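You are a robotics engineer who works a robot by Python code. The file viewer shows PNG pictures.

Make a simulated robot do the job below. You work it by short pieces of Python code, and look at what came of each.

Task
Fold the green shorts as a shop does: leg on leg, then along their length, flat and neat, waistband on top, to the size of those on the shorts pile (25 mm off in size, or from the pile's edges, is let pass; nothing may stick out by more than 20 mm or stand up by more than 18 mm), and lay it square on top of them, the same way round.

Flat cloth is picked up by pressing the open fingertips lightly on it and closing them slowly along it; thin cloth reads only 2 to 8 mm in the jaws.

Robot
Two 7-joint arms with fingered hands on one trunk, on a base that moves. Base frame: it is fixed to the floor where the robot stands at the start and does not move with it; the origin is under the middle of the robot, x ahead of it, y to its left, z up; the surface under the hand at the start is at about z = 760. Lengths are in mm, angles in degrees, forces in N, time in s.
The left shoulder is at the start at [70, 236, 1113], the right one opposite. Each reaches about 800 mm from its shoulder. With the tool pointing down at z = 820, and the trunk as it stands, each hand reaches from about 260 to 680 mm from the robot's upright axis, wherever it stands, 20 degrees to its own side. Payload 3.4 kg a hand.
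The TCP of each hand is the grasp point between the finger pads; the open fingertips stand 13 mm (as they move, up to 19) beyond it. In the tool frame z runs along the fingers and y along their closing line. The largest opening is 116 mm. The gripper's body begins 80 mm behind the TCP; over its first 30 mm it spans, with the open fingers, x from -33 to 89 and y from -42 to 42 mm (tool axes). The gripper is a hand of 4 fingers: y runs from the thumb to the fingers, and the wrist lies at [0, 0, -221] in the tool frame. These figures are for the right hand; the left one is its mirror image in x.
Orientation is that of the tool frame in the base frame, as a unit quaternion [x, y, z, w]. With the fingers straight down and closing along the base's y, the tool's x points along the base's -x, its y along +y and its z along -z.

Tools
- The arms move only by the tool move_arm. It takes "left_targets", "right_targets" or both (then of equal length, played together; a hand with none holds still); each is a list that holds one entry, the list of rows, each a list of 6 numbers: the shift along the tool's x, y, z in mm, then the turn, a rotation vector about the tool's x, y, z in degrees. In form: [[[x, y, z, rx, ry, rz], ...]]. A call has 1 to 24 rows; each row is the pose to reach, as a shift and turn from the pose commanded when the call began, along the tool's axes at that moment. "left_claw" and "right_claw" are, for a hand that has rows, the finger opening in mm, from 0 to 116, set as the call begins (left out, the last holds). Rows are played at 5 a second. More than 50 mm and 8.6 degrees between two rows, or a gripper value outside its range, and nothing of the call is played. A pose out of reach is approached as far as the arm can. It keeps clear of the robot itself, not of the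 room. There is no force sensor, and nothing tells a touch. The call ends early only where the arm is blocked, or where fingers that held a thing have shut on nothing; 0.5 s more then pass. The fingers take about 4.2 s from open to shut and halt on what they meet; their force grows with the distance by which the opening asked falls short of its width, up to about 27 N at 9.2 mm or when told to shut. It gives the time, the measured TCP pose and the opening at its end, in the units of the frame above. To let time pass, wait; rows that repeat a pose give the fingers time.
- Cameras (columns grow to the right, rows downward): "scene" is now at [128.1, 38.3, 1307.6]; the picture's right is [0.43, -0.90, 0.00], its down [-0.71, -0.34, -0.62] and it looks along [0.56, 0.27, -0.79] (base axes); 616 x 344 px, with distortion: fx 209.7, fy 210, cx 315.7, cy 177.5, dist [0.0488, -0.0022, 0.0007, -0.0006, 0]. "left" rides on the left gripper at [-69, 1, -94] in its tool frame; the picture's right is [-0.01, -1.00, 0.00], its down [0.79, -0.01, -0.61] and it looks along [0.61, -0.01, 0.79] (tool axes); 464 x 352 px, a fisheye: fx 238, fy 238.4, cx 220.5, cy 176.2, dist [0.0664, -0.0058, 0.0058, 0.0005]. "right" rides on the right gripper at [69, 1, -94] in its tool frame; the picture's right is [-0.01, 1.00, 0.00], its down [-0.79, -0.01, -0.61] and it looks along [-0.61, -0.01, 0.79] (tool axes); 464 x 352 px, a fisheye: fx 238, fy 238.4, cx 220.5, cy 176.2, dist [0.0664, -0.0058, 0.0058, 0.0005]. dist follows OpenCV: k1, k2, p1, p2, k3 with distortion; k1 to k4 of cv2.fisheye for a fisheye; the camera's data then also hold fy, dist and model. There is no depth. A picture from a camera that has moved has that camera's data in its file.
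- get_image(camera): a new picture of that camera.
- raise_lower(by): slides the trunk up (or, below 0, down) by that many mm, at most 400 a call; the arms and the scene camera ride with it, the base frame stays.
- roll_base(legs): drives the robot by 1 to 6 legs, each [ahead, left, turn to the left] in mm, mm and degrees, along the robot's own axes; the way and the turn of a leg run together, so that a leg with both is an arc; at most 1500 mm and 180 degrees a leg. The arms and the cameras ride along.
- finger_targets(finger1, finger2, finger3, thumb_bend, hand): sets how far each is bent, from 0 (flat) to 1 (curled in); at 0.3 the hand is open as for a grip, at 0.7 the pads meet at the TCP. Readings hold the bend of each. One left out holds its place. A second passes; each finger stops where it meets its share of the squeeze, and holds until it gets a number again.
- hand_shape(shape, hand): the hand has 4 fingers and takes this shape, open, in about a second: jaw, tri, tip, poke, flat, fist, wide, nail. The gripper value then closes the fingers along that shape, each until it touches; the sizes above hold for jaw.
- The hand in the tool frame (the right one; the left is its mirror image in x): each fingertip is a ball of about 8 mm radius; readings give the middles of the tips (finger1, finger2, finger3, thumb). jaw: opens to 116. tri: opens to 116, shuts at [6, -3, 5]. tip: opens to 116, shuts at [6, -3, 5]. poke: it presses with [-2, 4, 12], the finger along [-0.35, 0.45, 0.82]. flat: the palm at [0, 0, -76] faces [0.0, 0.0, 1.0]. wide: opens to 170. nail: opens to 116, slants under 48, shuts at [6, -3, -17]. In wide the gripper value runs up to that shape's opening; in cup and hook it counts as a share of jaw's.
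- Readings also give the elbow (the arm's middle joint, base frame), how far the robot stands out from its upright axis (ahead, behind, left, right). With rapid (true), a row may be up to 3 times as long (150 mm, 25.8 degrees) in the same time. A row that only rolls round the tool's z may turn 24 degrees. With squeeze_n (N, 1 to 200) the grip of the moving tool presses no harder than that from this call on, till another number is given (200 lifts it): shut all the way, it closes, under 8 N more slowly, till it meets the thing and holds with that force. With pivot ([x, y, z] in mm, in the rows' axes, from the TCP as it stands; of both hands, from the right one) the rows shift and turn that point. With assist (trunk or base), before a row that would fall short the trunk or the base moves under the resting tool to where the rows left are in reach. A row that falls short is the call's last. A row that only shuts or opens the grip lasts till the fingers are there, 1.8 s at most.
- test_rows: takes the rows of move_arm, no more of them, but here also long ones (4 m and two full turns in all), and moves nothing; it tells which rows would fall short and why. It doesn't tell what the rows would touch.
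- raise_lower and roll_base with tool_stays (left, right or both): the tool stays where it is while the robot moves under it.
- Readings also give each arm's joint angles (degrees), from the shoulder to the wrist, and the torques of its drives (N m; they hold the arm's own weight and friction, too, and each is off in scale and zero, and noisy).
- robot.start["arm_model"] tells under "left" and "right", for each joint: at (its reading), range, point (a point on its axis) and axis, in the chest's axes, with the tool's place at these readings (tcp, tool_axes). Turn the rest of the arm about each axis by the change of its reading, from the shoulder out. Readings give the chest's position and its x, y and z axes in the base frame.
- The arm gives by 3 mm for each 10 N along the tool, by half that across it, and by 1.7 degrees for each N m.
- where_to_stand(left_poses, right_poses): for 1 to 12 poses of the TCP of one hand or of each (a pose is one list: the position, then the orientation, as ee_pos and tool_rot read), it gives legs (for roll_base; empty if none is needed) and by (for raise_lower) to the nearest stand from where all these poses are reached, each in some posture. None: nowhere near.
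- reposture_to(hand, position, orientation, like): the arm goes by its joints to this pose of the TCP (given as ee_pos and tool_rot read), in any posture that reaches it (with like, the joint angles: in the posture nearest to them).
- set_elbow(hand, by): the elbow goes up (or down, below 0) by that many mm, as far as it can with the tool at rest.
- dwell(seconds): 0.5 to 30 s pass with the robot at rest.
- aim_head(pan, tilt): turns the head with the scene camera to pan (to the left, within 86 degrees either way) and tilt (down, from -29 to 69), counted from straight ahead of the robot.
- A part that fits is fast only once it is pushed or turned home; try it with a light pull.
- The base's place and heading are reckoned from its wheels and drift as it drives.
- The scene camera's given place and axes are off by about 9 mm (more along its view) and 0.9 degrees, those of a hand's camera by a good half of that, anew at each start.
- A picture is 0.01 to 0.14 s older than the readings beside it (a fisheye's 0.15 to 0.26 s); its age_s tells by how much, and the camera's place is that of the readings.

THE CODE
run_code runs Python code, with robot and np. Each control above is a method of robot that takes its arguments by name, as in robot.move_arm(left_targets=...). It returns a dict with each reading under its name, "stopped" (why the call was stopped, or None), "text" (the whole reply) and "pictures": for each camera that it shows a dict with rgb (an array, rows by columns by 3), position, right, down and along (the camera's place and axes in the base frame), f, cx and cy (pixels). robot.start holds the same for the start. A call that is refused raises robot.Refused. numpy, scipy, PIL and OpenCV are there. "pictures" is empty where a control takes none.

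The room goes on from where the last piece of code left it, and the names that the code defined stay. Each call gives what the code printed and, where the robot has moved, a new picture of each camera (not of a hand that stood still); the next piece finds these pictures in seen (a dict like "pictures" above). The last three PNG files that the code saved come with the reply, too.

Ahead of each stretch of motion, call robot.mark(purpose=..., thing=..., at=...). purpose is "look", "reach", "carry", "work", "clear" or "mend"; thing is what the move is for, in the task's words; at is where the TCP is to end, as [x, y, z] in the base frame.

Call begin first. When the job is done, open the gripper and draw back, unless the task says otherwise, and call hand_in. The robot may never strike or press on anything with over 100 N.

Request:
begin()

```text
The code runs in /workdir/runs/start0.
time_s: 0.0
left_ee_pos: [384.1, 420.7, 1022.6]
left_tool_rot: [0.0, 1.0, 0.0, -0.001]
left_width: 115.9
left_shape: jaw
left_bend: [0.3, 0.3, 0.3, 0.3]
left_fingertips: [[-18.3, 66.4, 5.4], [19.6, 66.1, 5.4], [19.3, -65.5, 4.5], [-18.7, -66.0, 4.8]]
left_joint angles: [5.5, 107.4, 7.6, 108.4, -69.3, 96.6, -70.1]
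left_joint torques: [7.12, 8.56, 5.51, -0.69, -0.1, -0.2, -0.08]
left_elbow: [90.0, 496.0, 1201.0]
right_ee_pos: [471.3, 26.9, 1091.2]
right_tool_rot: [-0.001, 1.0, -0.001, -0.001]
right_width: 115.9
right_shape: jaw
right_bend: [0.3, 0.3, 0.3, 0.3]
right_fingertips: [[19.5, 65.7, 5.2], [-18.2, 65.0, 4.8], [-19.6, -66.4, 5.0], [19.4, -65.5, 5.2]]
right_joint angles: [131.4, 1.2, -112.6, 65.2, -44.3, 91.4, 146.0]
right_joint torques: [11.41, 2.99, 4.16, -3.69, 0.07, 0.07, 0.02]
right_elbow: [283.0, -215.0, 1285.0]
trunk travel left (down, up): [-619.0, 321.0]
robot x, y, heading: [-0.0, 1.3, -0.0]
stands out: [520.0, 260.0, 570.0, 300.0]
chest position: [2.6, 1.9, 1112.6]
chest axes: [[1.0, 0.0, -0.0023], [0.0, 1.0, -0.0017], [0.0023, 0.0017, 1.0]]
head pan, tilt: [25.6, 51.7]
at 0 s; pictures: scene, right, left
```

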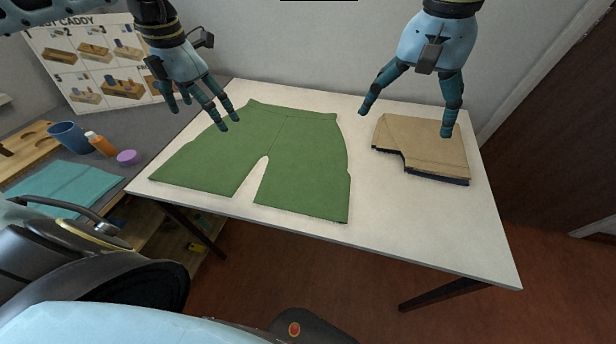

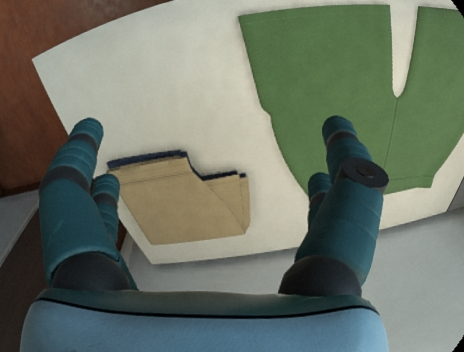

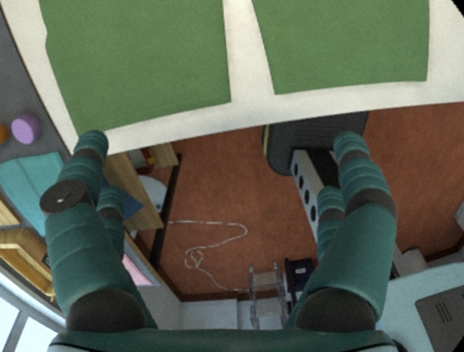

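```python
import cv2, os
from PIL import Image
print(robot.start.keys())
P=robot.start['pictures']
for k,v in P.items():
    print(k,{a:(b if a!='rgb' else b.shape) for a,b in v.items()})
print(robot.start['arm_model'])
def up(rgb,name,box=None,s=3):
    im=Image.fromarray(rgb)
    if box: im=im.crop(box)
    im=im.resize((int(im.width*s),int(im.height*s)),Image.BICUBIC); im.save(name)
up(P['scene']['rgb'],'s.png',(100,50,550,320),3.5)
up(P['right']['rgb'],'r.png',None,3)
up(P['left']['rgb'],'l.png',None,3)
```

```text
dict_keys(['stopped', 'text', 'time_s', 'left_ee_pos', 'left_tool_rot', 'left_width', 'left_shape', 'left_bend', 'left_fingertips', 'left_joint angles', 'left_joint torques', 'left_elbow', 'right_ee_pos', 'right_tool_rot', 'right_width', 'right_shape', 'right_bend', 'right_fingertips', 'right_joint angles', 'right_joint torques', 'right_elbow', 'trunk travel left (down, up)', 'robot x, y, heading', 'stands out', 'chest position', 'chest axes', 'head pan, tilt', 'pictures', 'arm_model'])
scene {'position': array([ 128.1,   38.3, 1307.6]), 'right': array([ 4.326e-01, -9.016e-01,  5.000e-04]), 'down': array([-0.7093, -0.3407, -0.6171]), 'along': array([ 0.5565,  0.2666, -0.7869]), 'f': 209.7, 'cx': 315.7, 'cy': 177.5, 'fy': 210.0, 'dist': array([ 0.0488, -0.0022,  0.0007, -0.0006,  0.    ]), 'model': 'radial', 'age_s': 0.124, 'rgb': (344, 616, 3)}
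right {'position': array([ 401.9,   26.2, 1185.6]), 'right': array([ 0.009 ,  1.    , -0.0013]), 'down': array([ 0.7975, -0.0063,  0.6033]), 'along': array([ 0.6032, -0.0065, -0.7975]), 'f': 238.0, 'cx': 220.5, 'cy': 176.2, 'fy': 238.4, 'dist': array([ 0.0664, -0.0058,  0.0058,  0.0005]), 'model': 'fisheye', 'age_s': 0.183, 'rgb': (352, 464, 3)}
left {'position': array([ 452.1,  421.4, 1115.7]), 'right': array([ 0.008, -1.   ,  0.001]), 'down': array([-0.7923, -0.0058,  0.6102]), 'along': array([-0.6101, -0.0056, -0.7923]), 'f': 238.0, 'cx': 220.5, 'cy': 176.2, 'fy': 238.4, 'dist': array([ 0.0664, -0.0058,  0.0058,  0.0005]), 'model': 'fisheye', 'age_s': 0.245, 'rgb': (352, 464, 3)}
{'left': {'at': [5.48, 107.43, 7.62, 108.37, -69.27, 96.61, -70.09], 'range': [[-66.0, 170.0], [-23.0, 147.0], [-147.0, 147.0], [2.0, 144.0], [-164.0, 164.0], [-115.0, 115.0], [-172.0, 172.0]], 'point': [[67.4, 167.3, 0.5], [67.4, 234.2, 0.6], [65.0, 312.5, 25.2], [87.3, 493.9, 89.0], [186.0, 486.6, 110.6], [378.7, 416.7, 134.7], [378.9, 416.8, 79.7]], 'axis': [[0.0, -1.0, -0.0017], [0.9952, -0.0002, 0.0978], [0.0293, -0.9536, -0.2998], [0.2245, 0.2985, -0.9276], [-0.9336, 0.3386, -0.117], [0.3405, 0.9402, 0.0034], [-0.003, -0.0026, 1.0]], 'slides': [False, False, False, False, False, False, False], 'tcp': [379.4, 417.3, -86.7], 'tool_axes': [[-1.0, 0.0, -0.003], [0.0, 1.0, 0.0026], [0.003, 0.0026, -1.0]]}, 'right': {'at': [131.36, 1.16, -112.64, 65.23, -44.29, 91.43, 146.0], 'range': [[-66.0, 170.0], [-23.0, 147.0], [-147.0, 147.0], [2.0, 144.0], [-164.0, 164.0], [-115.0, 115.0], [-172.0, 172.0]], 'point': [[67.4, -171.1, 0.0], [67.4, -238.0, -0.2], [128.9, -239.7, 54.2], [279.9, -217.3, 173.1], [350.4, -148.5, 196.5], [465.6, 22.7, 202.3], [465.7, 22.8, 147.3]], 'axis': [[0.0, -1.0, -0.0017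], [0.6626, 0.0013, -0.749], [0.7489, -0.0214, 0.6624], [-0.6057, 0.3836, 0.6971], [0.5581, 0.8293, 0.0285], [-0.8296, 0.5583, -0.0012], [0.0029, 0.0022, -1.0]], 'slides': [False, False, False, False, False, False, False], 'tcp': [466.2, 23.2, -19.1], 'tool_axes': [[-1.0, -0.001, -0.0029], [-0.001, 1.0, 0.0022], [0.0029, 0.0022, -1.0]]}}
at 0 s; pictures: s.png, r.png, l.png
```

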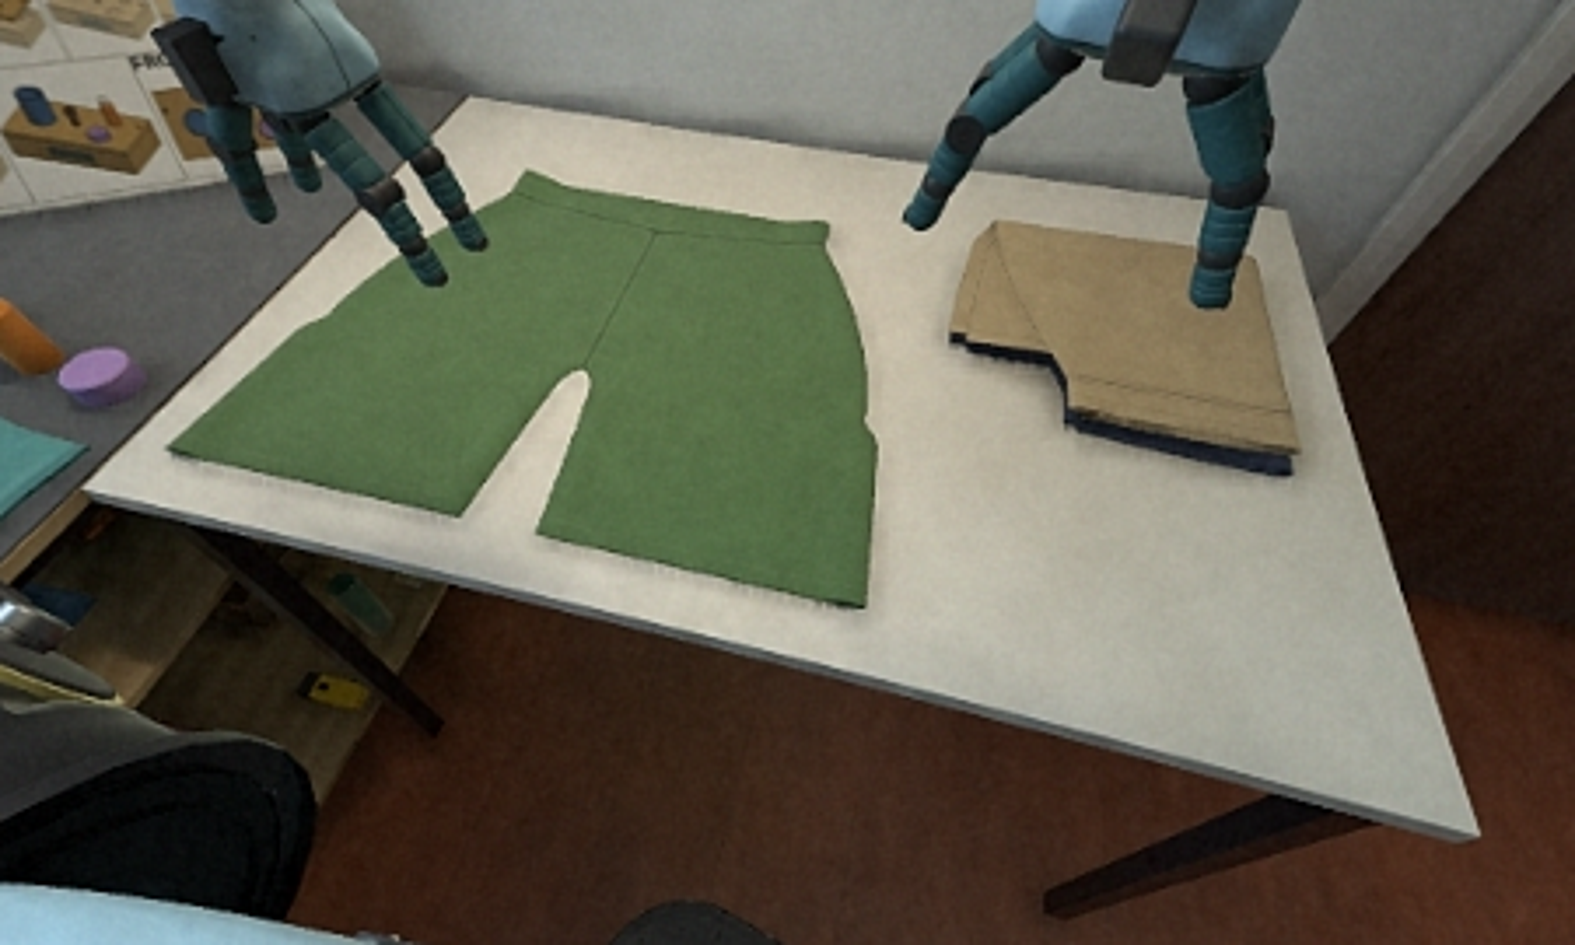

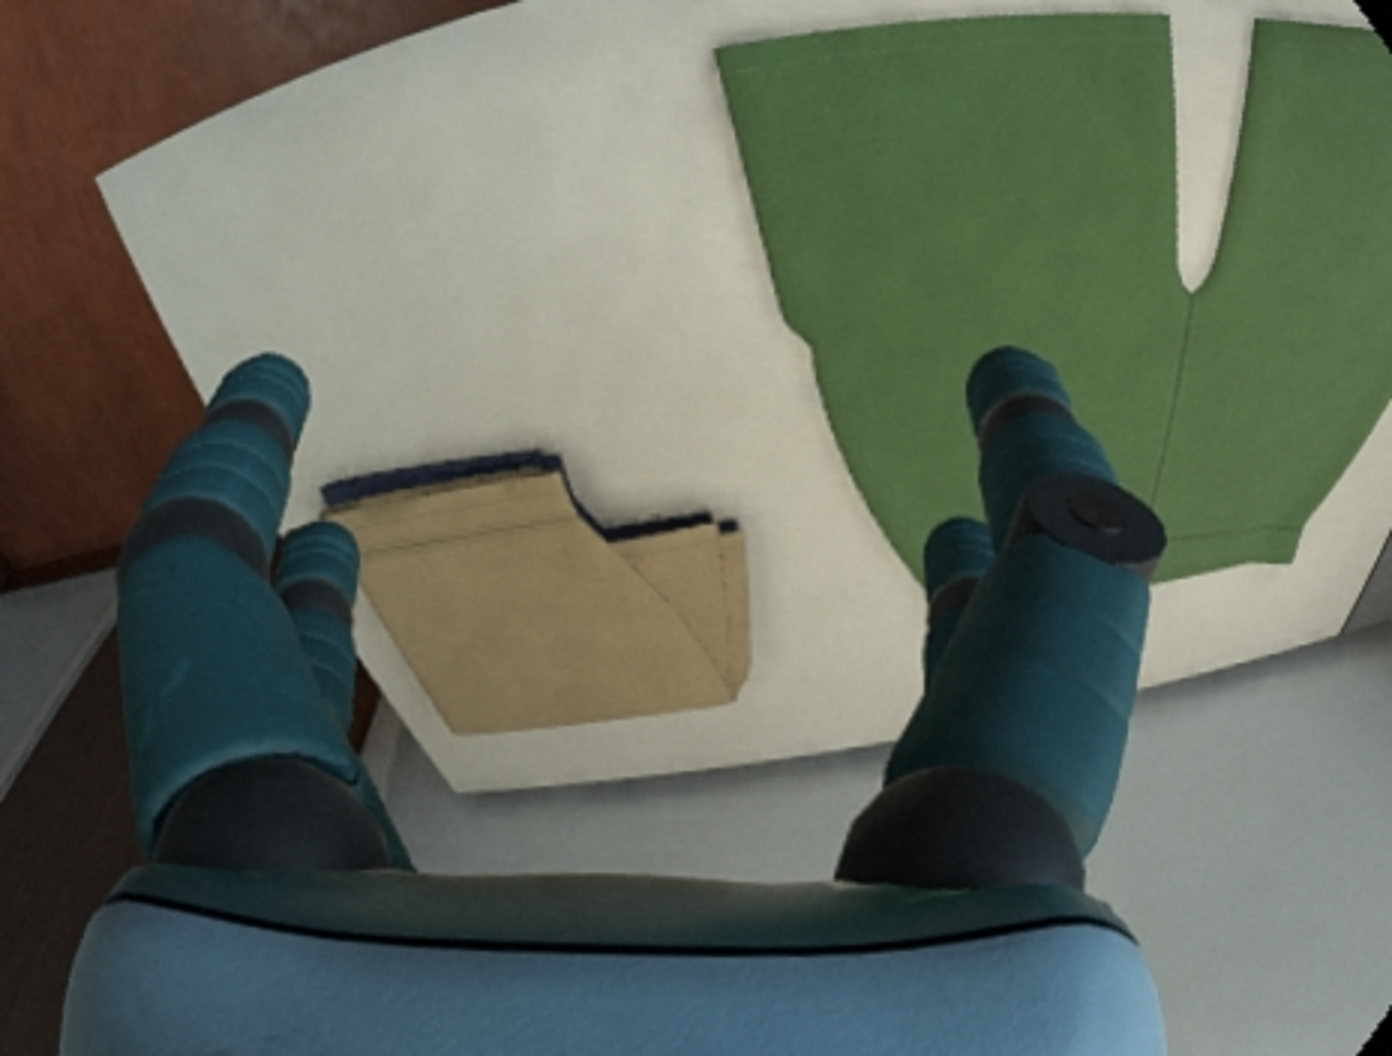

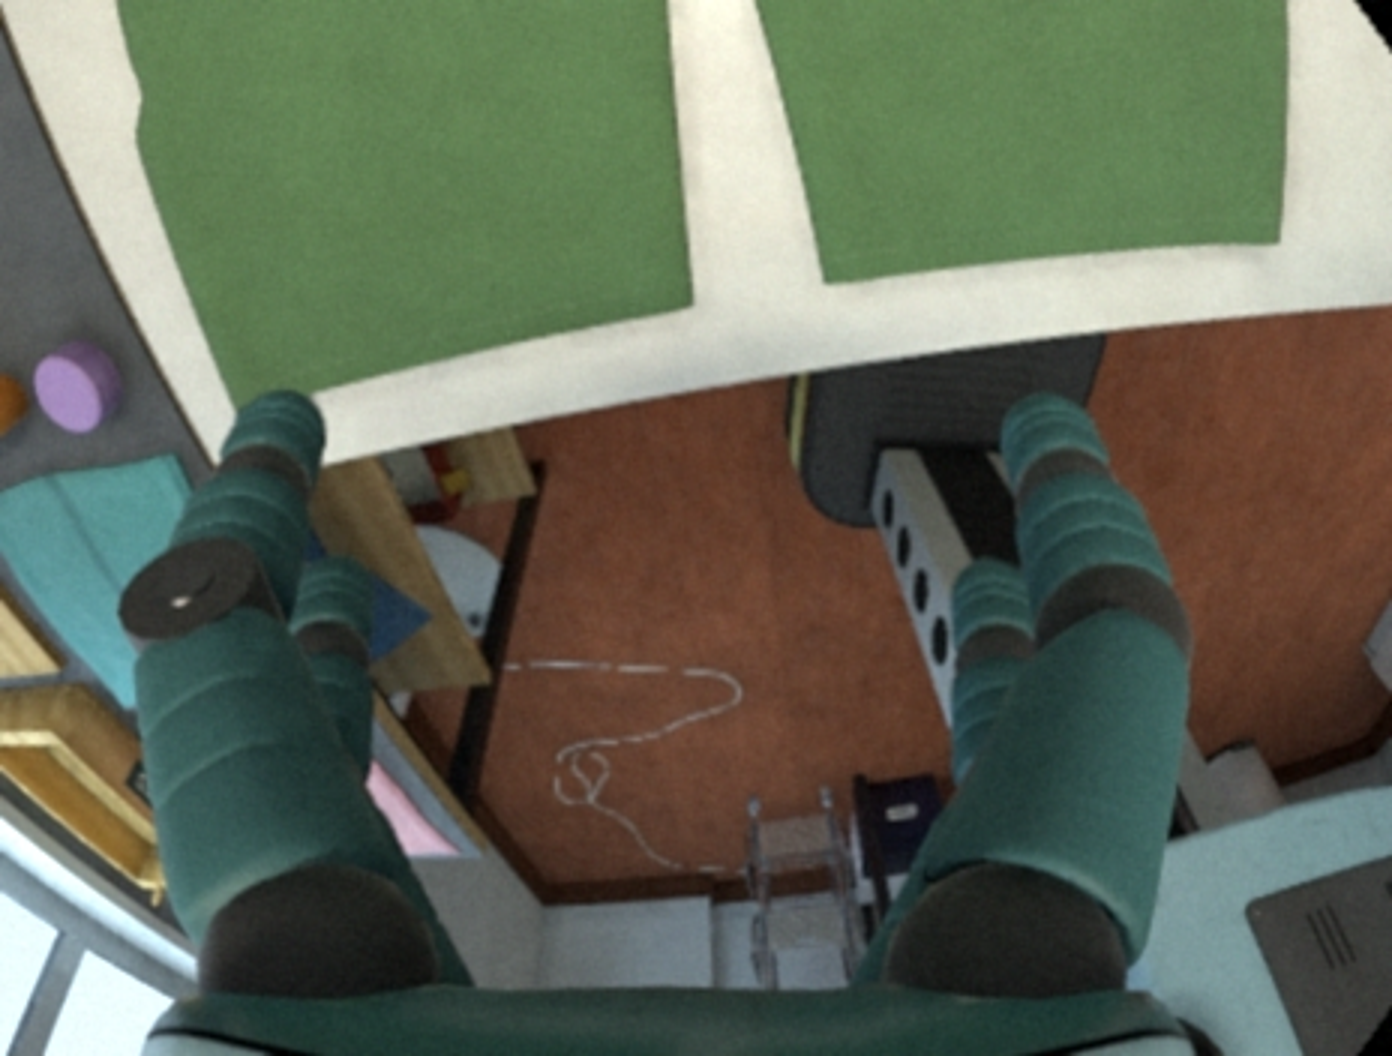

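```python
from scipy.spatial.transform import Rotation as Rot
def ray(c,uv):
    K=np.array([[c['f'],0,c['cx']],[0,c['fy'],c['cy']],[0,0,1.]])
    p=np.array(uv,float).reshape(-1,1,2)
    if c['model']=='fisheye': n=cv2.fisheye.undistortPoints(p,K,np.array(c['dist'],float))
    else: n=cv2.undistortPoints(p,K,np.array(c['dist'],float))
    n=n.reshape(-1,2)
    d=n[:,:1]*c['right']+n[:,1:]*c['down']+c['along']
    return d/np.linalg.norm(d,axis=1,keepdims=True)
def onz(c,uv,z):
    d=ray(c,uv); t=(z-c['position'][2])/d[:,2]
    return c['position']+d*t[:,None]
def proj(c,X):
    X=np.array(X,float).reshape(-1,3)-c['position']
    x=X@c['right'];y=X@c['down'];z=X@c['along']
    k=c['dist']
    if c['model']=='fisheye':
        r=np.hypot(x,y)+1e-9; th=np.arctan2(r,z)
        td=th*(1+k[0]*th**2+k[1]*th**4+k[2]*th**6+k[3]*th**8)
        u=x/r*td;v=y/r*td
        bad=th>1.45
    else:
        zz=np.maximum(z,1e-3)
        a=x/zz;b=y/zz;r2=a*a+b*b
        s=1+k[0]*r2+k[1]*r2**2+k[4]*r2**3
        u=a*s+2*k[2]*a*b+k[3]*(r2+2*a*a); v=b*s+k[2]*(r2+2*b*b)+2*k[3]*a*b
        bad=(z<1)|(r2>6)
    o=np.c_[u*c['f']+c['cx'],v*c['fy']+c['cy']]
    o[bad]=-1e4
    return o
def tri(obs):
    A=np.zeros((3,3));b=np.zeros(3);R=[]
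    for c,uv in obs:
        d=ray(c,uv)[0];M=np.eye(3)-np.outer(d,d);A+=M;b+=M@c['position'];R.append((M,c['position']))
    X=np.linalg.solve(A,b)
    return X,[round(float(np.linalg.norm(M@(X-p))),1) for M,p in R]
def ortho(c,z,xr=(200,950),yr=(-400,800),s=1.2,name=None,grid=50,pts=None):
    xs=np.arange(xr[1],xr[0],-1/s);ys=np.arange(yr[1],yr[0],-1/s)
    Y,X=np.meshgrid(ys,xs)
    uv=proj(c,np.c_[X.ravel(),Y.ravel(),np.full(X.size,z)]).reshape(*X.shape,2).astype(np.float32)
    im=cv2.remap(c['rgb'],uv[...,0],uv[...,1],cv2.INTER_CUBIC)
    if grid:
        ov=im.copy()
        for x in range(int(np.ceil(xr[0]/grid)*grid),xr[1],grid):
            r=int(round((xr[1]-x)*s));cv2.line(ov,(0,r),(im.shape[1],r),(255,255,0),1)
        for y in range(int(np.ceil(yr[0]/grid)*grid),yr[1],grid):
            q=int(round((yr[1]-y)*s));cv2.line(ov,(q,0),(q,im.shape[0]),(255,255,0),1)
        im=cv2.addWeighted(ov,.3,im,.7,0)
        for x in range(int(np.ceil(xr[0]/grid)*grid),xr[1],grid):
            r=int(round((xr[1]-x)*s));cv2.putText(im,str(x),(2,r-2),0,.42,(255,0,0),1)
        for y in range(int(np.ceil(yr[0]/grid)*grid),yr[1],grid):
            q=int(round((yr[1]-y)*s));cv2.putText(im,str(y),(q+2,12),0,.42,(255,0,0),1)
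    if pts is not None:
        for p in pts: cv2.circle(im,(int((yr[1]-p[1])*s),int((xr[1]-p[0])*s)),3,(255,0,255),-1)
    if name: Image.fromarray(im).save(name)
    return im
S,Rr,L=P['scene'],P['right'],P['left']
def s_(x,y): return ((x+.5)/3.5-.5+100,(y+.5)/3.5-.5+50)
def h_(x,y): return ((x+.5)/3-.5,(y+.5)/3-.5)
pairs={'hemR_out':[(S,s_(866,607)),(Rr,h_(716,48)),(L,h_(1281,242))],
'hemR_in':[(S,s_(537,532)),(Rr,h_(1169,15)),(L,h_(824,283))],
'hemL_in':[(S,s_(461,517)),(Rr,h_(1255,18)),(L,h_(693,304))],
'crotch':[(S,s_(582,369)),(Rr,h_(1191,294))],
'waistL':[(S,s_(527,170)),(Rr,h_(1293,563))],
'tab_nr':[(S,s_(1478,832)),(Rr,h_(96,178))],
'tab_fr':[(S,s_(1287,210)),(Rr,h_(457,793))],
'pile_fl':[(S,s_(996,221)),(Rr,h_(735,702))],
'pile_fr':[(S,s_(1254,258)),(Rr,h_(455,735))],
'pile_nl':[(S,s_(1069,405)),(Rr,h_(560,473))],
'pile_nr':[(S,s_(1299,450)),(Rr,h_(325,512))],
'pile_ll':[(S,s_(950,331)),(Rr,h_(744,531))],
}
for k,o in pairs.items():
    X,e=tri(o);print(k,X.round(1),e,[onz(c,uv,760)[0][:2].round(0) for c,uv in o])
ortho(S,760,name='a.png');ortho(Rr,760,name='b.png');ortho(L,760,name='c.png')
```

```text
hemR_out [398.9  63.4 771.4] [9.1, 9.6, 1.1] [array([406.,  73.]), array([399.,  55.]), array([396.,  53.])]
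hemR_in [343.6 338.1 764.6] [12.2, 12.7, 3.0] [array([350., 355.]), array([345., 326.]), array([339., 337.])]
hemL_in [329.1 405.4 763.7] [12.6, 12.5, 2.4] [array([334., 423.]), array([331., 392.]), array([325., 404.])]
crotch [530.6 423.8 745.8] [13.9, 13.9] [array([530., 430.]), array([521., 394.])]
waistL [791.7 684.7 753.9] [15.4, 15.4] [array([805., 700.]), array([770., 650.])]
tab_nr [ 427.4 -330.1  775.5] [4.3, 4.3] [array([ 433., -336.]), array([ 430., -349.])]
tab_fr [ 892.1 -144.3  887.5] [3.2, 3.2] [array([1131., -203.]), array([1094., -213.])]
pile_fl [802.4  85.1 863.3] [11.5, 11.5] [array([964., 110.]), array([926.,  89.])]
pile_fr [ 807.8 -124.9  888.2] [0.0, 0.0] [array([1016., -175.]), array([ 983., -190.])]
pile_nl [625.  -29.3 831.9] [7.5, 7.5] [array([697., -31.]), array([673., -50.])]
pile_nr [ 654.9 -196.5  829.1] [0.6, 0.6] [array([ 730., -230.]), array([ 704., -241.])]
pile_ll [687.   87.4 813.1] [10.6, 10.6] [array([750., 104.]), array([726.,  84.])]
at 0 s; pictures: a.png, b.png, c.png
```

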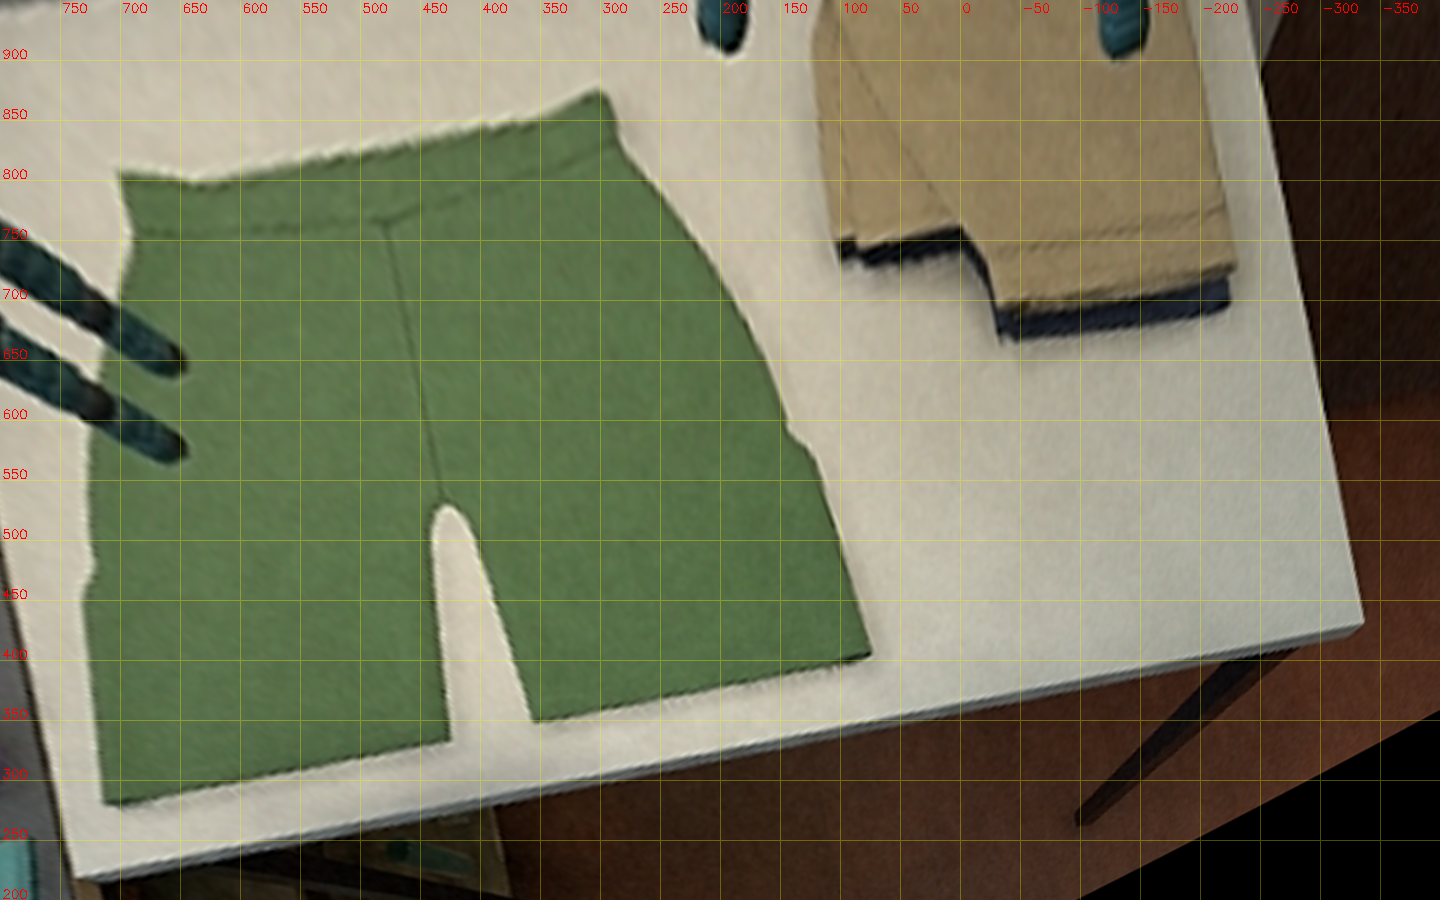

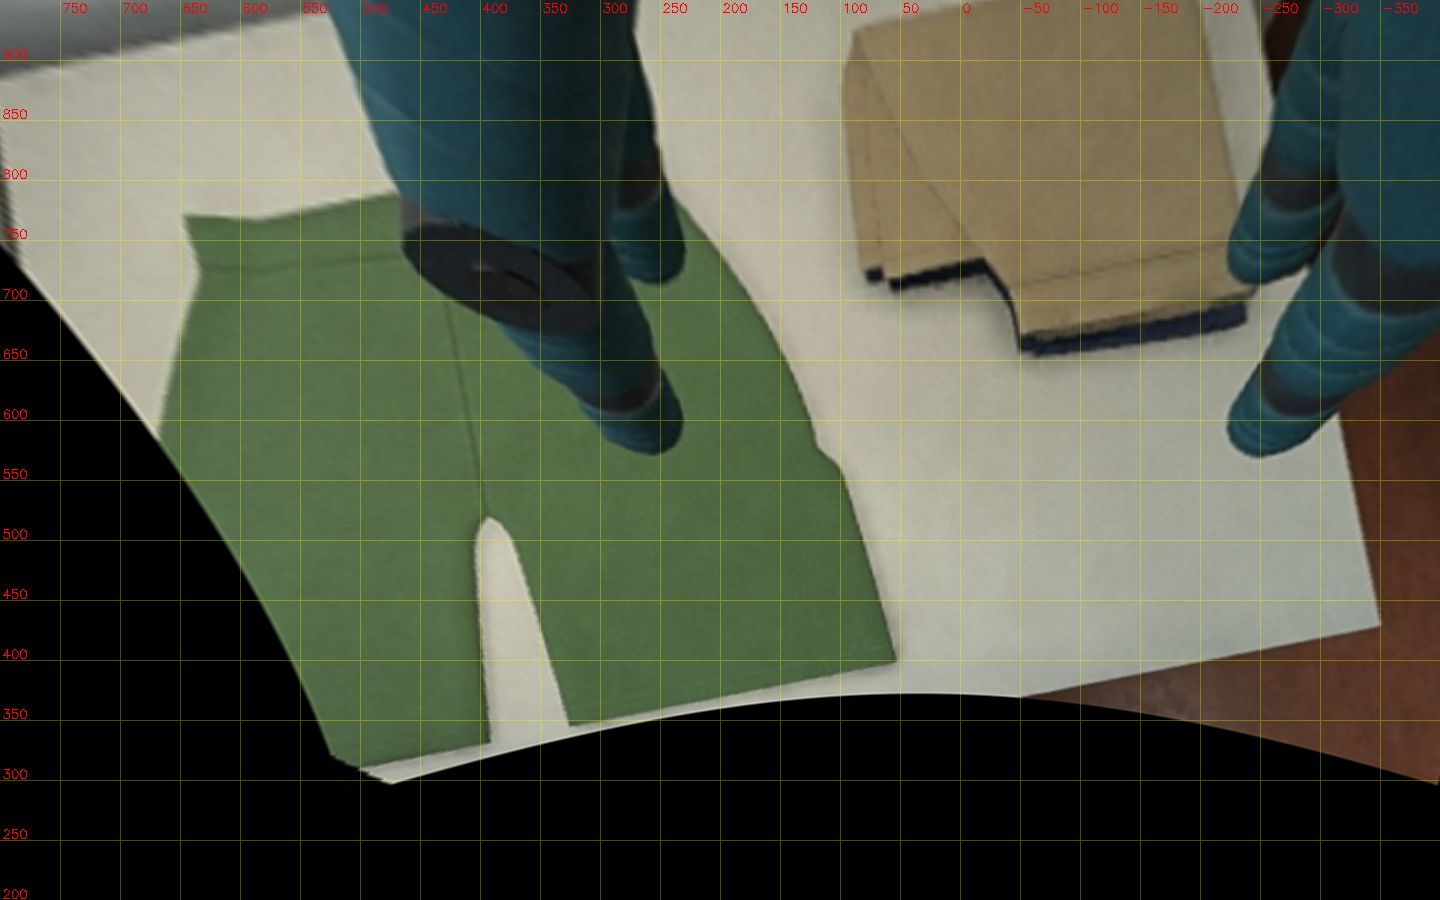

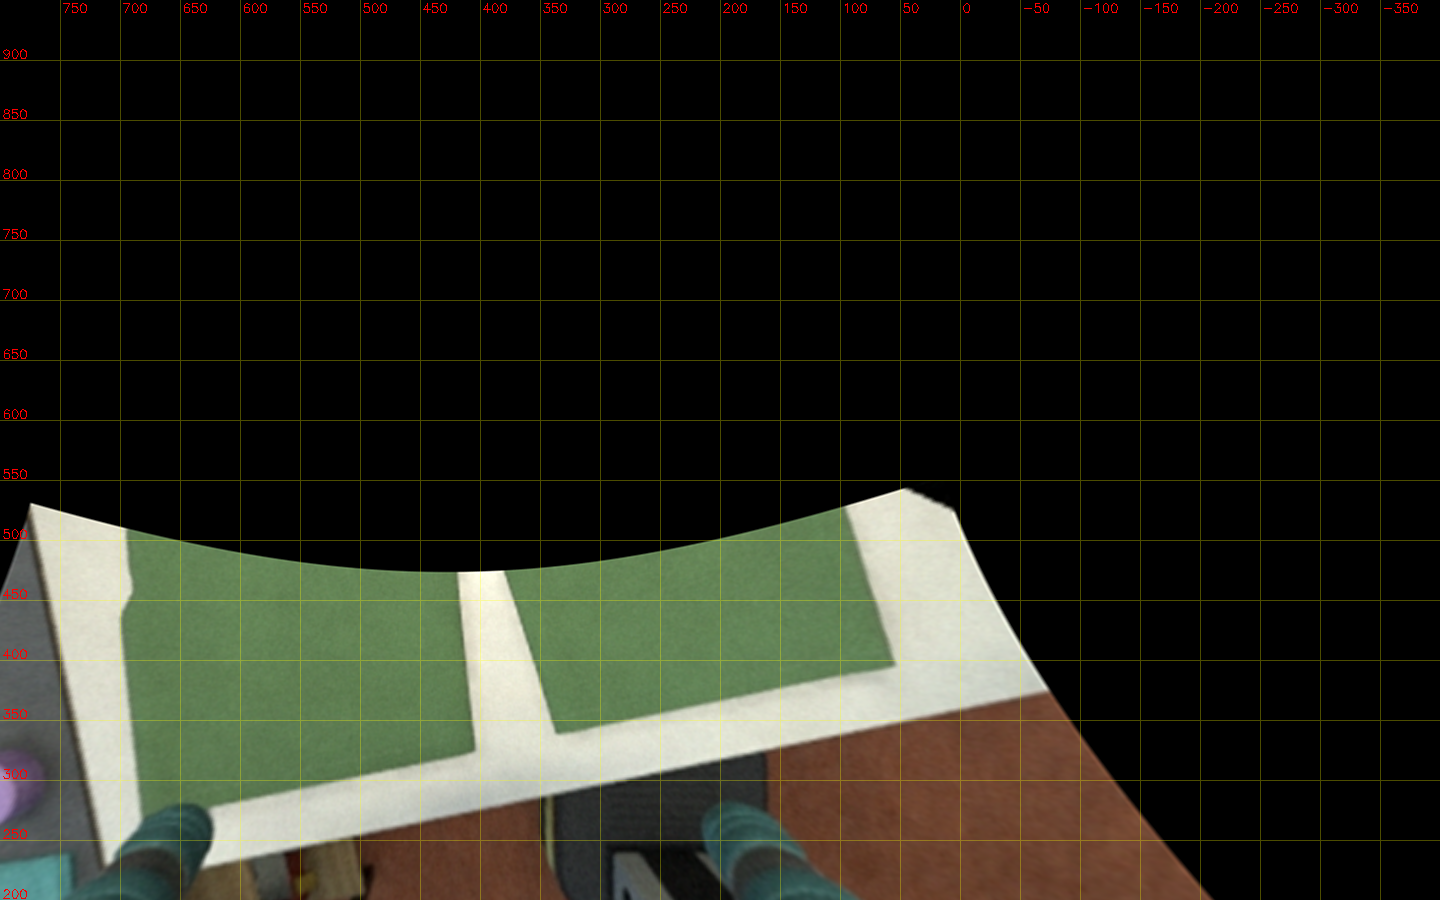

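```python
def tips(r,h):
    R=Rot.from_quat(r[h+'_tool_rot']);return np.array(r[h+'_ee_pos'])+R.apply(np.array(r[h+'_fingertips']))
st=robot.start
def ball_outline(c,X,rad=8):
    d=X-c['position'];d/=np.linalg.norm(d)
    a=np.cross(d,[0.1,0.3,1]);a/=np.linalg.norm(a);b=np.cross(d,a)
    t=np.linspace(0,2*np.pi,40)
    return proj(c,X+rad*(np.cos(t)[:,None]*a+np.sin(t)[:,None]*b))
def tipsheet(c,T,half,s):
    out=[]
    for X in T:
        uv=proj(c,X)[0];x0,y0=int(uv[0])-half,int(uv[1])-half
        im=np.array(Image.fromarray(c['rgb']).crop((x0,y0,x0+2*half,y0+2*half)).resize((2*half*s,2*half*s),Image.BICUBIC))
        im=(255*(im/255.)**0.6).astype(np.uint8)
        o=(ball_outline(c,X)-[x0,y0]+.5)*s-.5
        cv2.polylines(im,[o.round().astype(np.int32)],True,(255,0,0),1)
        cv2.putText(im,f'{x0},{y0} x{s}',(2,12),0,.45,(255,255,0),1)
        out.append(im)
    return np.hstack(out)
A=np.vstack([tipsheet(Rr,tips(st,'right'),30,6),tipsheet(L,tips(st,'left'),30,6)])
Image.fromarray(A).save('a.png')
B=np.vstack([tipsheet(S,tips(st,'right'),15,12),tipsheet(S,tips(st,'left'),15,12)])
Image.fromarray(B).save('b.png')
print(tips(st,'right'),tips(st,'left'))
for nm,uv,z in [('base front',h_(800,380),250),('base corner',h_(830,515),250),('col1',h_(880,450),250),('col2',h_(1000,452),250)]:
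    print(nm,[onz(L,uv,zz)[0].round() for zz in (100,200,300)])
print([onz(S,(295,308),zz)[0].round() for zz in (100,200,300)])
print(ray(L,h_(1140,850)),ray(L,h_(1392,790)),ray(L,h_(1140,1056)))
```

```text
[[ 451.65815743   92.55036595 1085.90779148]
 [ 489.36020722   91.92649392 1086.2337133 ]
 [ 491.02286403  -39.47058369 1086.29344772]
 [ 452.02081864  -38.64890945 1086.16972809]] [[ 402.38916341  487.1        1017.16341084]
 [ 364.48923921  486.8        1017.23921076]
 [ 364.79103861  355.2        1018.13860896]
 [ 402.79036261  354.7        1017.76260964]]
base front [array([-31., 200., 100.]), array([ 16., 222., 200.]), array([ 64., 244., 300.])]
base corner [array([-295.,  114.,  100.]), array([-221.,  144.,  200.]), array([-148.,  174.,  300.])]
col1 [array([-157.,   46.,  100.]), array([-97.,  83., 200.]), array([-37., 120., 300.])]
col2 [array([-154., -179.,  100.]), array([ -94., -120.,  200.]), array([-34., -61., 300.])]
[array([214., 190., 100.]), array([207., 177., 200.]), array([200., 165., 300.])]
[[-0.73979996 -0.58741121 -0.32809159]] [[-0.54159677 -0.80457483 -0.24358219]] [[-0.82907763 -0.54967678 -0.10239978]]
at 0 s; pictures: a.png, b.png
```

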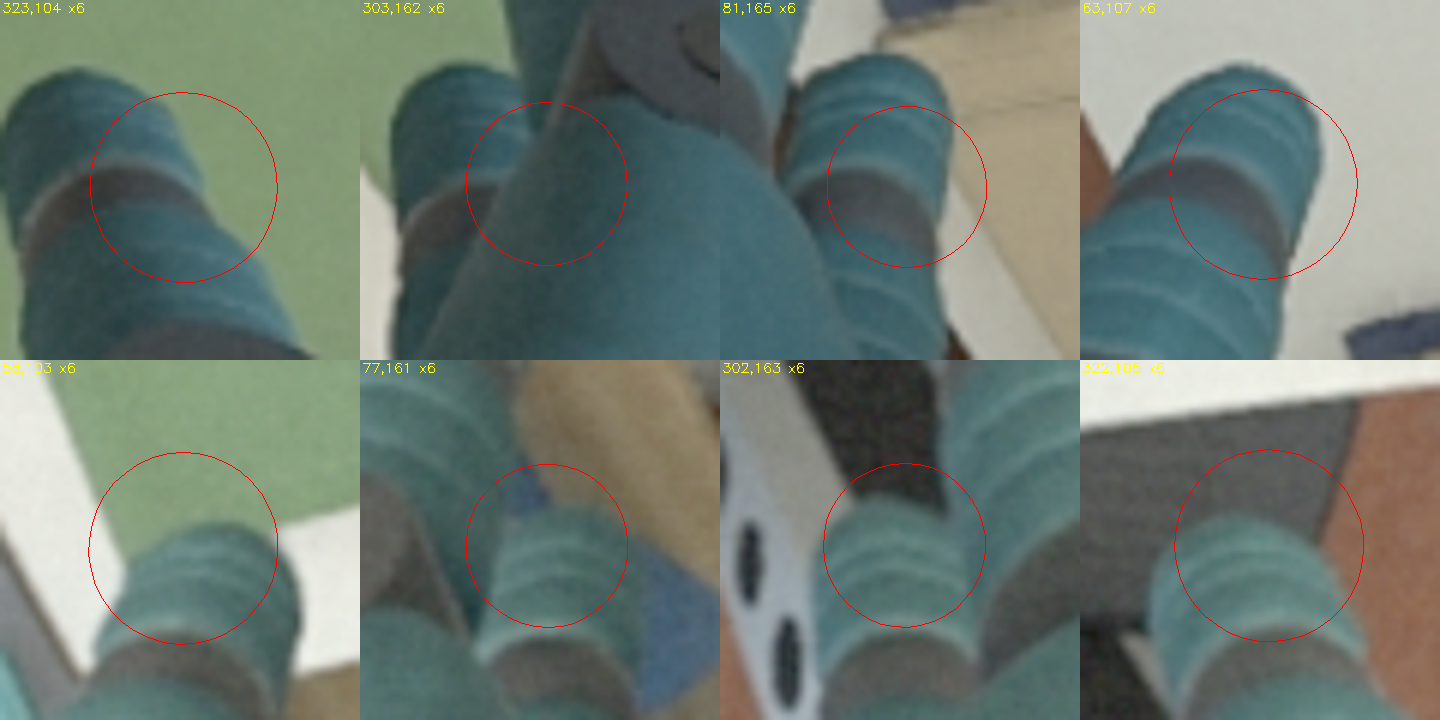

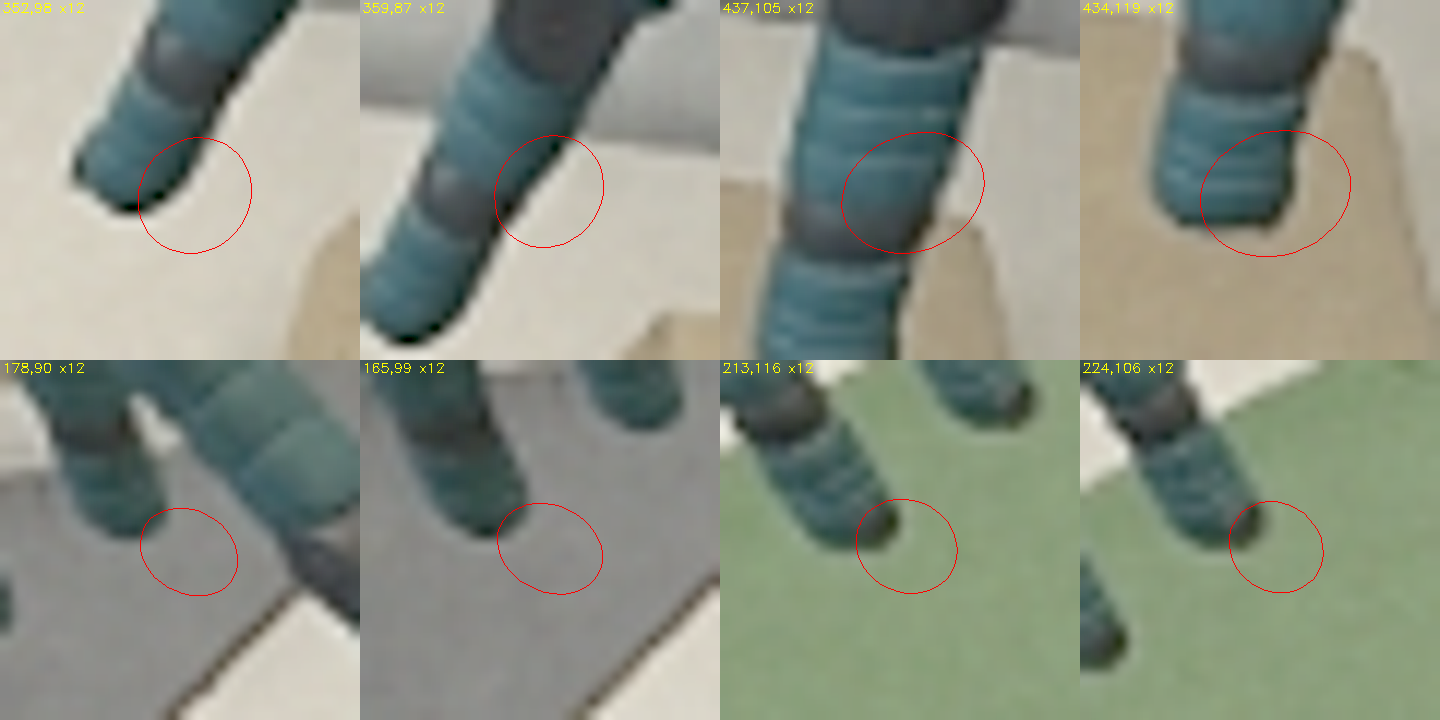

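```python
from scipy.optimize import least_squares
def corr(c,p):
    c=dict(c);M=np.c_[c['right'],c['down'],c['along']]
    U,_,Vt=np.linalg.svd(M);M=U@Vt
    c['position']=np.array(c['position'])+M@p[:3]
    M=M@Rot.from_rotvec(np.radians(p[3:6])).as_matrix()
    c['right'],c['down'],c['along']=M.T
    return c
def t_(x0,y0,s,x,y): return (x0+(x+.5)/s-.5,y0+(y+.5)/s-.5)
TR,TL=tips(st,'right'),tips(st,'left')
known=[('right',Rr,TR[0],t_(323,104,6,88,160),2),('right',Rr,TR[1],t_(303,162,6,107,143),2),('right',Rr,TR[2],t_(81,165,6,152,133),2),('right',Rr,TR[3],t_(63,107,6,152,157),2),
('left',L,TL[0],t_(58,103,6,210,252),2),('left',L,TL[1],t_(77,161,6,210,223),2),('left',L,TL[2],t_(302,163,6,170,213),2),('left',L,TL[3],t_(322,105,6,160,245),2),
('scene',S,TR[0],t_(352,98,12,132,158),.8),('scene',S,TR[3],t_(434,119,12,142,172),.8),('scene',S,TL[0],t_(178,90,12,118,130),.8),('scene',S,TL[1],t_(165,99,12,120,130),.8),('scene',S,TL[2],t_(213,116,12,130,142),.8),('scene',S,TL[3],t_(224,106,12,135,142),.8)]
nm=lambda c:'scene' if c is S else('right' if c is Rr else 'left')
feat={k:[(nm(c),c,uv) for c,uv in o] for k,o in pairs.items()}
feat['notchR']=[('scene',S,s_(878,445)),('right',Rr,h_(785,322))]
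feat['notchL']=[('scene',S,s_(300,331)),('left',L,h_(136,138))]
feat['tab_nl']=[('scene',S,s_(82,489))]
feat['tab_fl']=[('scene',S,s_(470,95)),('right',Rr,h_(1340,634))]
feat['hemL_out']=[('scene',S,s_(167,449))]
feat['waistR']=[('scene',S,s_(829,223))]
grp={k:('tab' if k.startswith('tab') else 'pile' if k.startswith('pile') else 'cloth') for k in feat}
sig={k:.5 for k in feat};sig['notchL']=1.5;sig['notchR']=1;
for k in feat:
    if grp[k]=='pile': sig[k]=1
edge_obs=[('left',L,h_(1385,305),'n'),('left',L,h_(800,372),'n'),('left',L,h_(350,462),'n'),('right',Rr,h_(510,3),'n'),('left',L,h_(8,30),'l'),('left',L,h_(205,450),'l')]
def BA(verbose=True):
    keys=list(feat)
    x0=np.r_[np.zeros(18),760,30,np.concatenate([onz(feat[k][0][1],feat[k][0][2],760)[0][:2] for k in keys])]
    ci={'scene':0,'right':6,'left':12}
    def unpack(x):
        zt,hp=x[18:20]
        return {k:np.r_[x[20+2*i:22+2*i],zt+{'tab':0,'cloth':3,'pile':hp}[grp[k]]] for i,k in enumerate(keys)}
    def res(x):
        r=[];X=unpack(x)
        cc=lambda n,c:corr(c,x[ci[n]:ci[n]+6])
        for n,c,Xk,uv,s in known: r+=list((proj(cc(n,c),Xk)[0]-uv)/s)
        for k in keys:
            for n,c,uv in feat[k]: r+=list((proj(cc(n,c),X[k])[0]-uv)/sig[k])
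        a,b,c_,d=[X[k][:2] for k in('tab_nr','tab_nl','tab_fl','tab_fr')]
        r+=list((a+c_-b-d)/1.);e=(b-a)/np.linalg.norm(b-a);r.append(e@(d-a)/1.)
        for n,c,uv,w in edge_obs:
            p=onz(cc(n,c),uv,x[18])[0][:2]
            r.append(((e[0]*(p-a)[1]-e[1]*(p-a)[0]) if w=='n' else e@(p-b))/1.5)
        r+=list(x[0:6]/[5,5,8,.6,.6,.6])+list(x[6:12]/[3,3,4,.35,.35,.35])+list(x[12:18]/[3,3,4,.35,.35,.35])+[(x[18]-760)/8,(x[19]-30)/15]
        return np.array(r)
    o=least_squares(res,x0,loss='soft_l1',f_scale=2)
    sd=np.sqrt(np.diag(np.linalg.inv(o.jac.T@o.jac)))
    if verbose:
        print('cost',o.cost,len(o.fun));print(o.x[:18].reshape(3,6).round(2),'\n',sd[:18].reshape(3,6).round(2),o.x[18:20],sd[18:20]);print(o.fun.round(1))
    return {n:o.x[i:i+6] for n,i in ci.items()},unpack(o.x),o.x[18],o.x[19]
CAL,XF,ZT,HP=BA()
e=XF['tab_nl']-XF['tab_nr'];TH=np.arctan2(-e[0],e[1]);print(np.degrees(TH))
def uv_(p): return np.array([p[0]*np.cos(TH)+p[1]*np.sin(TH),-p[0]*np.sin(TH)+p[1]*np.cos(TH)])
for k,X in XF.items(): print(k,X.round(0),uv_(X).round(0))
```

```text
cost 26.096361299519266 129
[[ 8.11 -0.96  2.6  -0.87  0.14 -0.26]
 [ 5.23  3.38 -5.88 -0.29  0.34  0.  ]
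 [ 1.13 -4.44 -3.09 -0.07 -0.44  0.06]] 
 [[1.7  1.26 1.14 0.14 0.16 0.12]
 [0.75 0.69 0.94 0.14 0.14 0.13]
 [0.99 0.79 1.05 0.23 0.25 0.15]] [758.66297818  24.83599762] [1.75231243 7.00281078]
[-0.1 -0.8 -0.1 -0.2  0.4  0.8  0.5 -0.4 -0.9 -0.5 -0.6  0.3  0.   1.
  1.  -0.4  1.1 -0.1 -0.1 -0.8  0.7  0.9  0.1  0.6 -0.7 -0.1  0.2 -0.1
 -0.5  1.2 -1.3  0.4 -2.4 -0.8 -0.4  0.   1.   0.   0.8 -0.2  0.3 -0.9
  0.6  0.3  0.4  0.7  1.5 -0.5  0.8 -0.4 -1.7  0.3 -1.2  0.2  0.2  0.5
 -0.1 -0.  -0.4 -0.2  0.3  0.4 -0.1  0.1 -0.   0.   0.1 -0.1  0.1 -0.1
  0.1  0.1  0.1  0.  -0.8  0.3 -0.7  0.5  0.1 -0.5 -0.  -0.2 -0.  -1.
 -0.2 -0.4  0.4 -0.7  0.   0.3  0.1 -0.3 -0.5  0.4  0.2 -0.2 -0.  -0.
 -0.  -0.   0.3 -0.2 -0.7 -0.4 -0.6  1.2  0.4  0.2  0.2  1.6 -0.2  0.3
 -1.5  0.2 -0.4  1.7  1.1 -1.5 -0.8  1.   0.   0.4 -1.5 -0.8 -0.2 -1.3
  0.2 -0.2 -0.3]
11.576094535364073
hemR_out [400.  61. 762.] [404. -20.]
hemR_in [344. 338. 762.] [405. 262.]
hemL_in [330. 406. 762.] [405. 331.]
crotch [522. 409. 762.] [594. 296.]
waistL [779. 670. 762.] [897. 500.]
tab_nr [ 433. -348.  759.] [ 354. -427.]
tab_fr [1115. -209.  759.] [1050. -428.]
pile_fl [910.  96. 783.] [911. -89.]
pile_fr [ 964. -173.  783.] [ 910. -363.]
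pile_nl [665. -38. 783.] [ 643. -171.]
pile_nr [ 696. -224.  783.] [ 637. -359.]
pile_ll [715.  90. 783.] [718. -55.]
notchR [564. 110. 762.] [574.  -6.]
notchL [443. 700. 762.] [574. 597.]
tab_nl [216. 714. 759.] [354. 656.]
tab_fl [898. 852. 759.] [1051.  655.]
hemL_out [274. 685. 762.] [406. 616.]
waistR [852. 278. 762.] [891. 101.]
at 0 s; pictures: none, as the robot has not moved
```

```python
RT=Rot.from_rotvec([0,0,TH])
def T2B(p): return RT.apply(np.array(p,float))
def B2T(p): return RT.inv().apply(np.array(p,float))
def camT(c,n):
    c=corr(c,CAL[n])
    for k in('position','right','down','along'): c[k]=B2T(c[k])
    return c
ST,RT0,LT0=camT(S,'scene'),camT(Rr,'right'),camT(L,'left')
ortho(ST,762,(330,1000),(-450,700),1.3,'a.png')
a=ortho(ST,783,(600,950),(-400,0),2);b=ortho(RT0,783,(600,950),(-400,0),2)
Image.fromarray(np.hstack([a,b])).save('b.png')
a=Image.fromarray(S['rgb']).crop((360,105,480,195)).resize((840,630),Image.BICUBIC)
b=Image.fromarray(Rr['rgb']).crop((100,140,260,260)).resize((840,630),Image.BICUBIC).rotate(180)
Image.fromarray((255*(np.hstack([a,b])/255.)**.6).astype(np.uint8)).save('c.png')
```

```text
at 0 s; pictures: a.png, b.png, c.png
```

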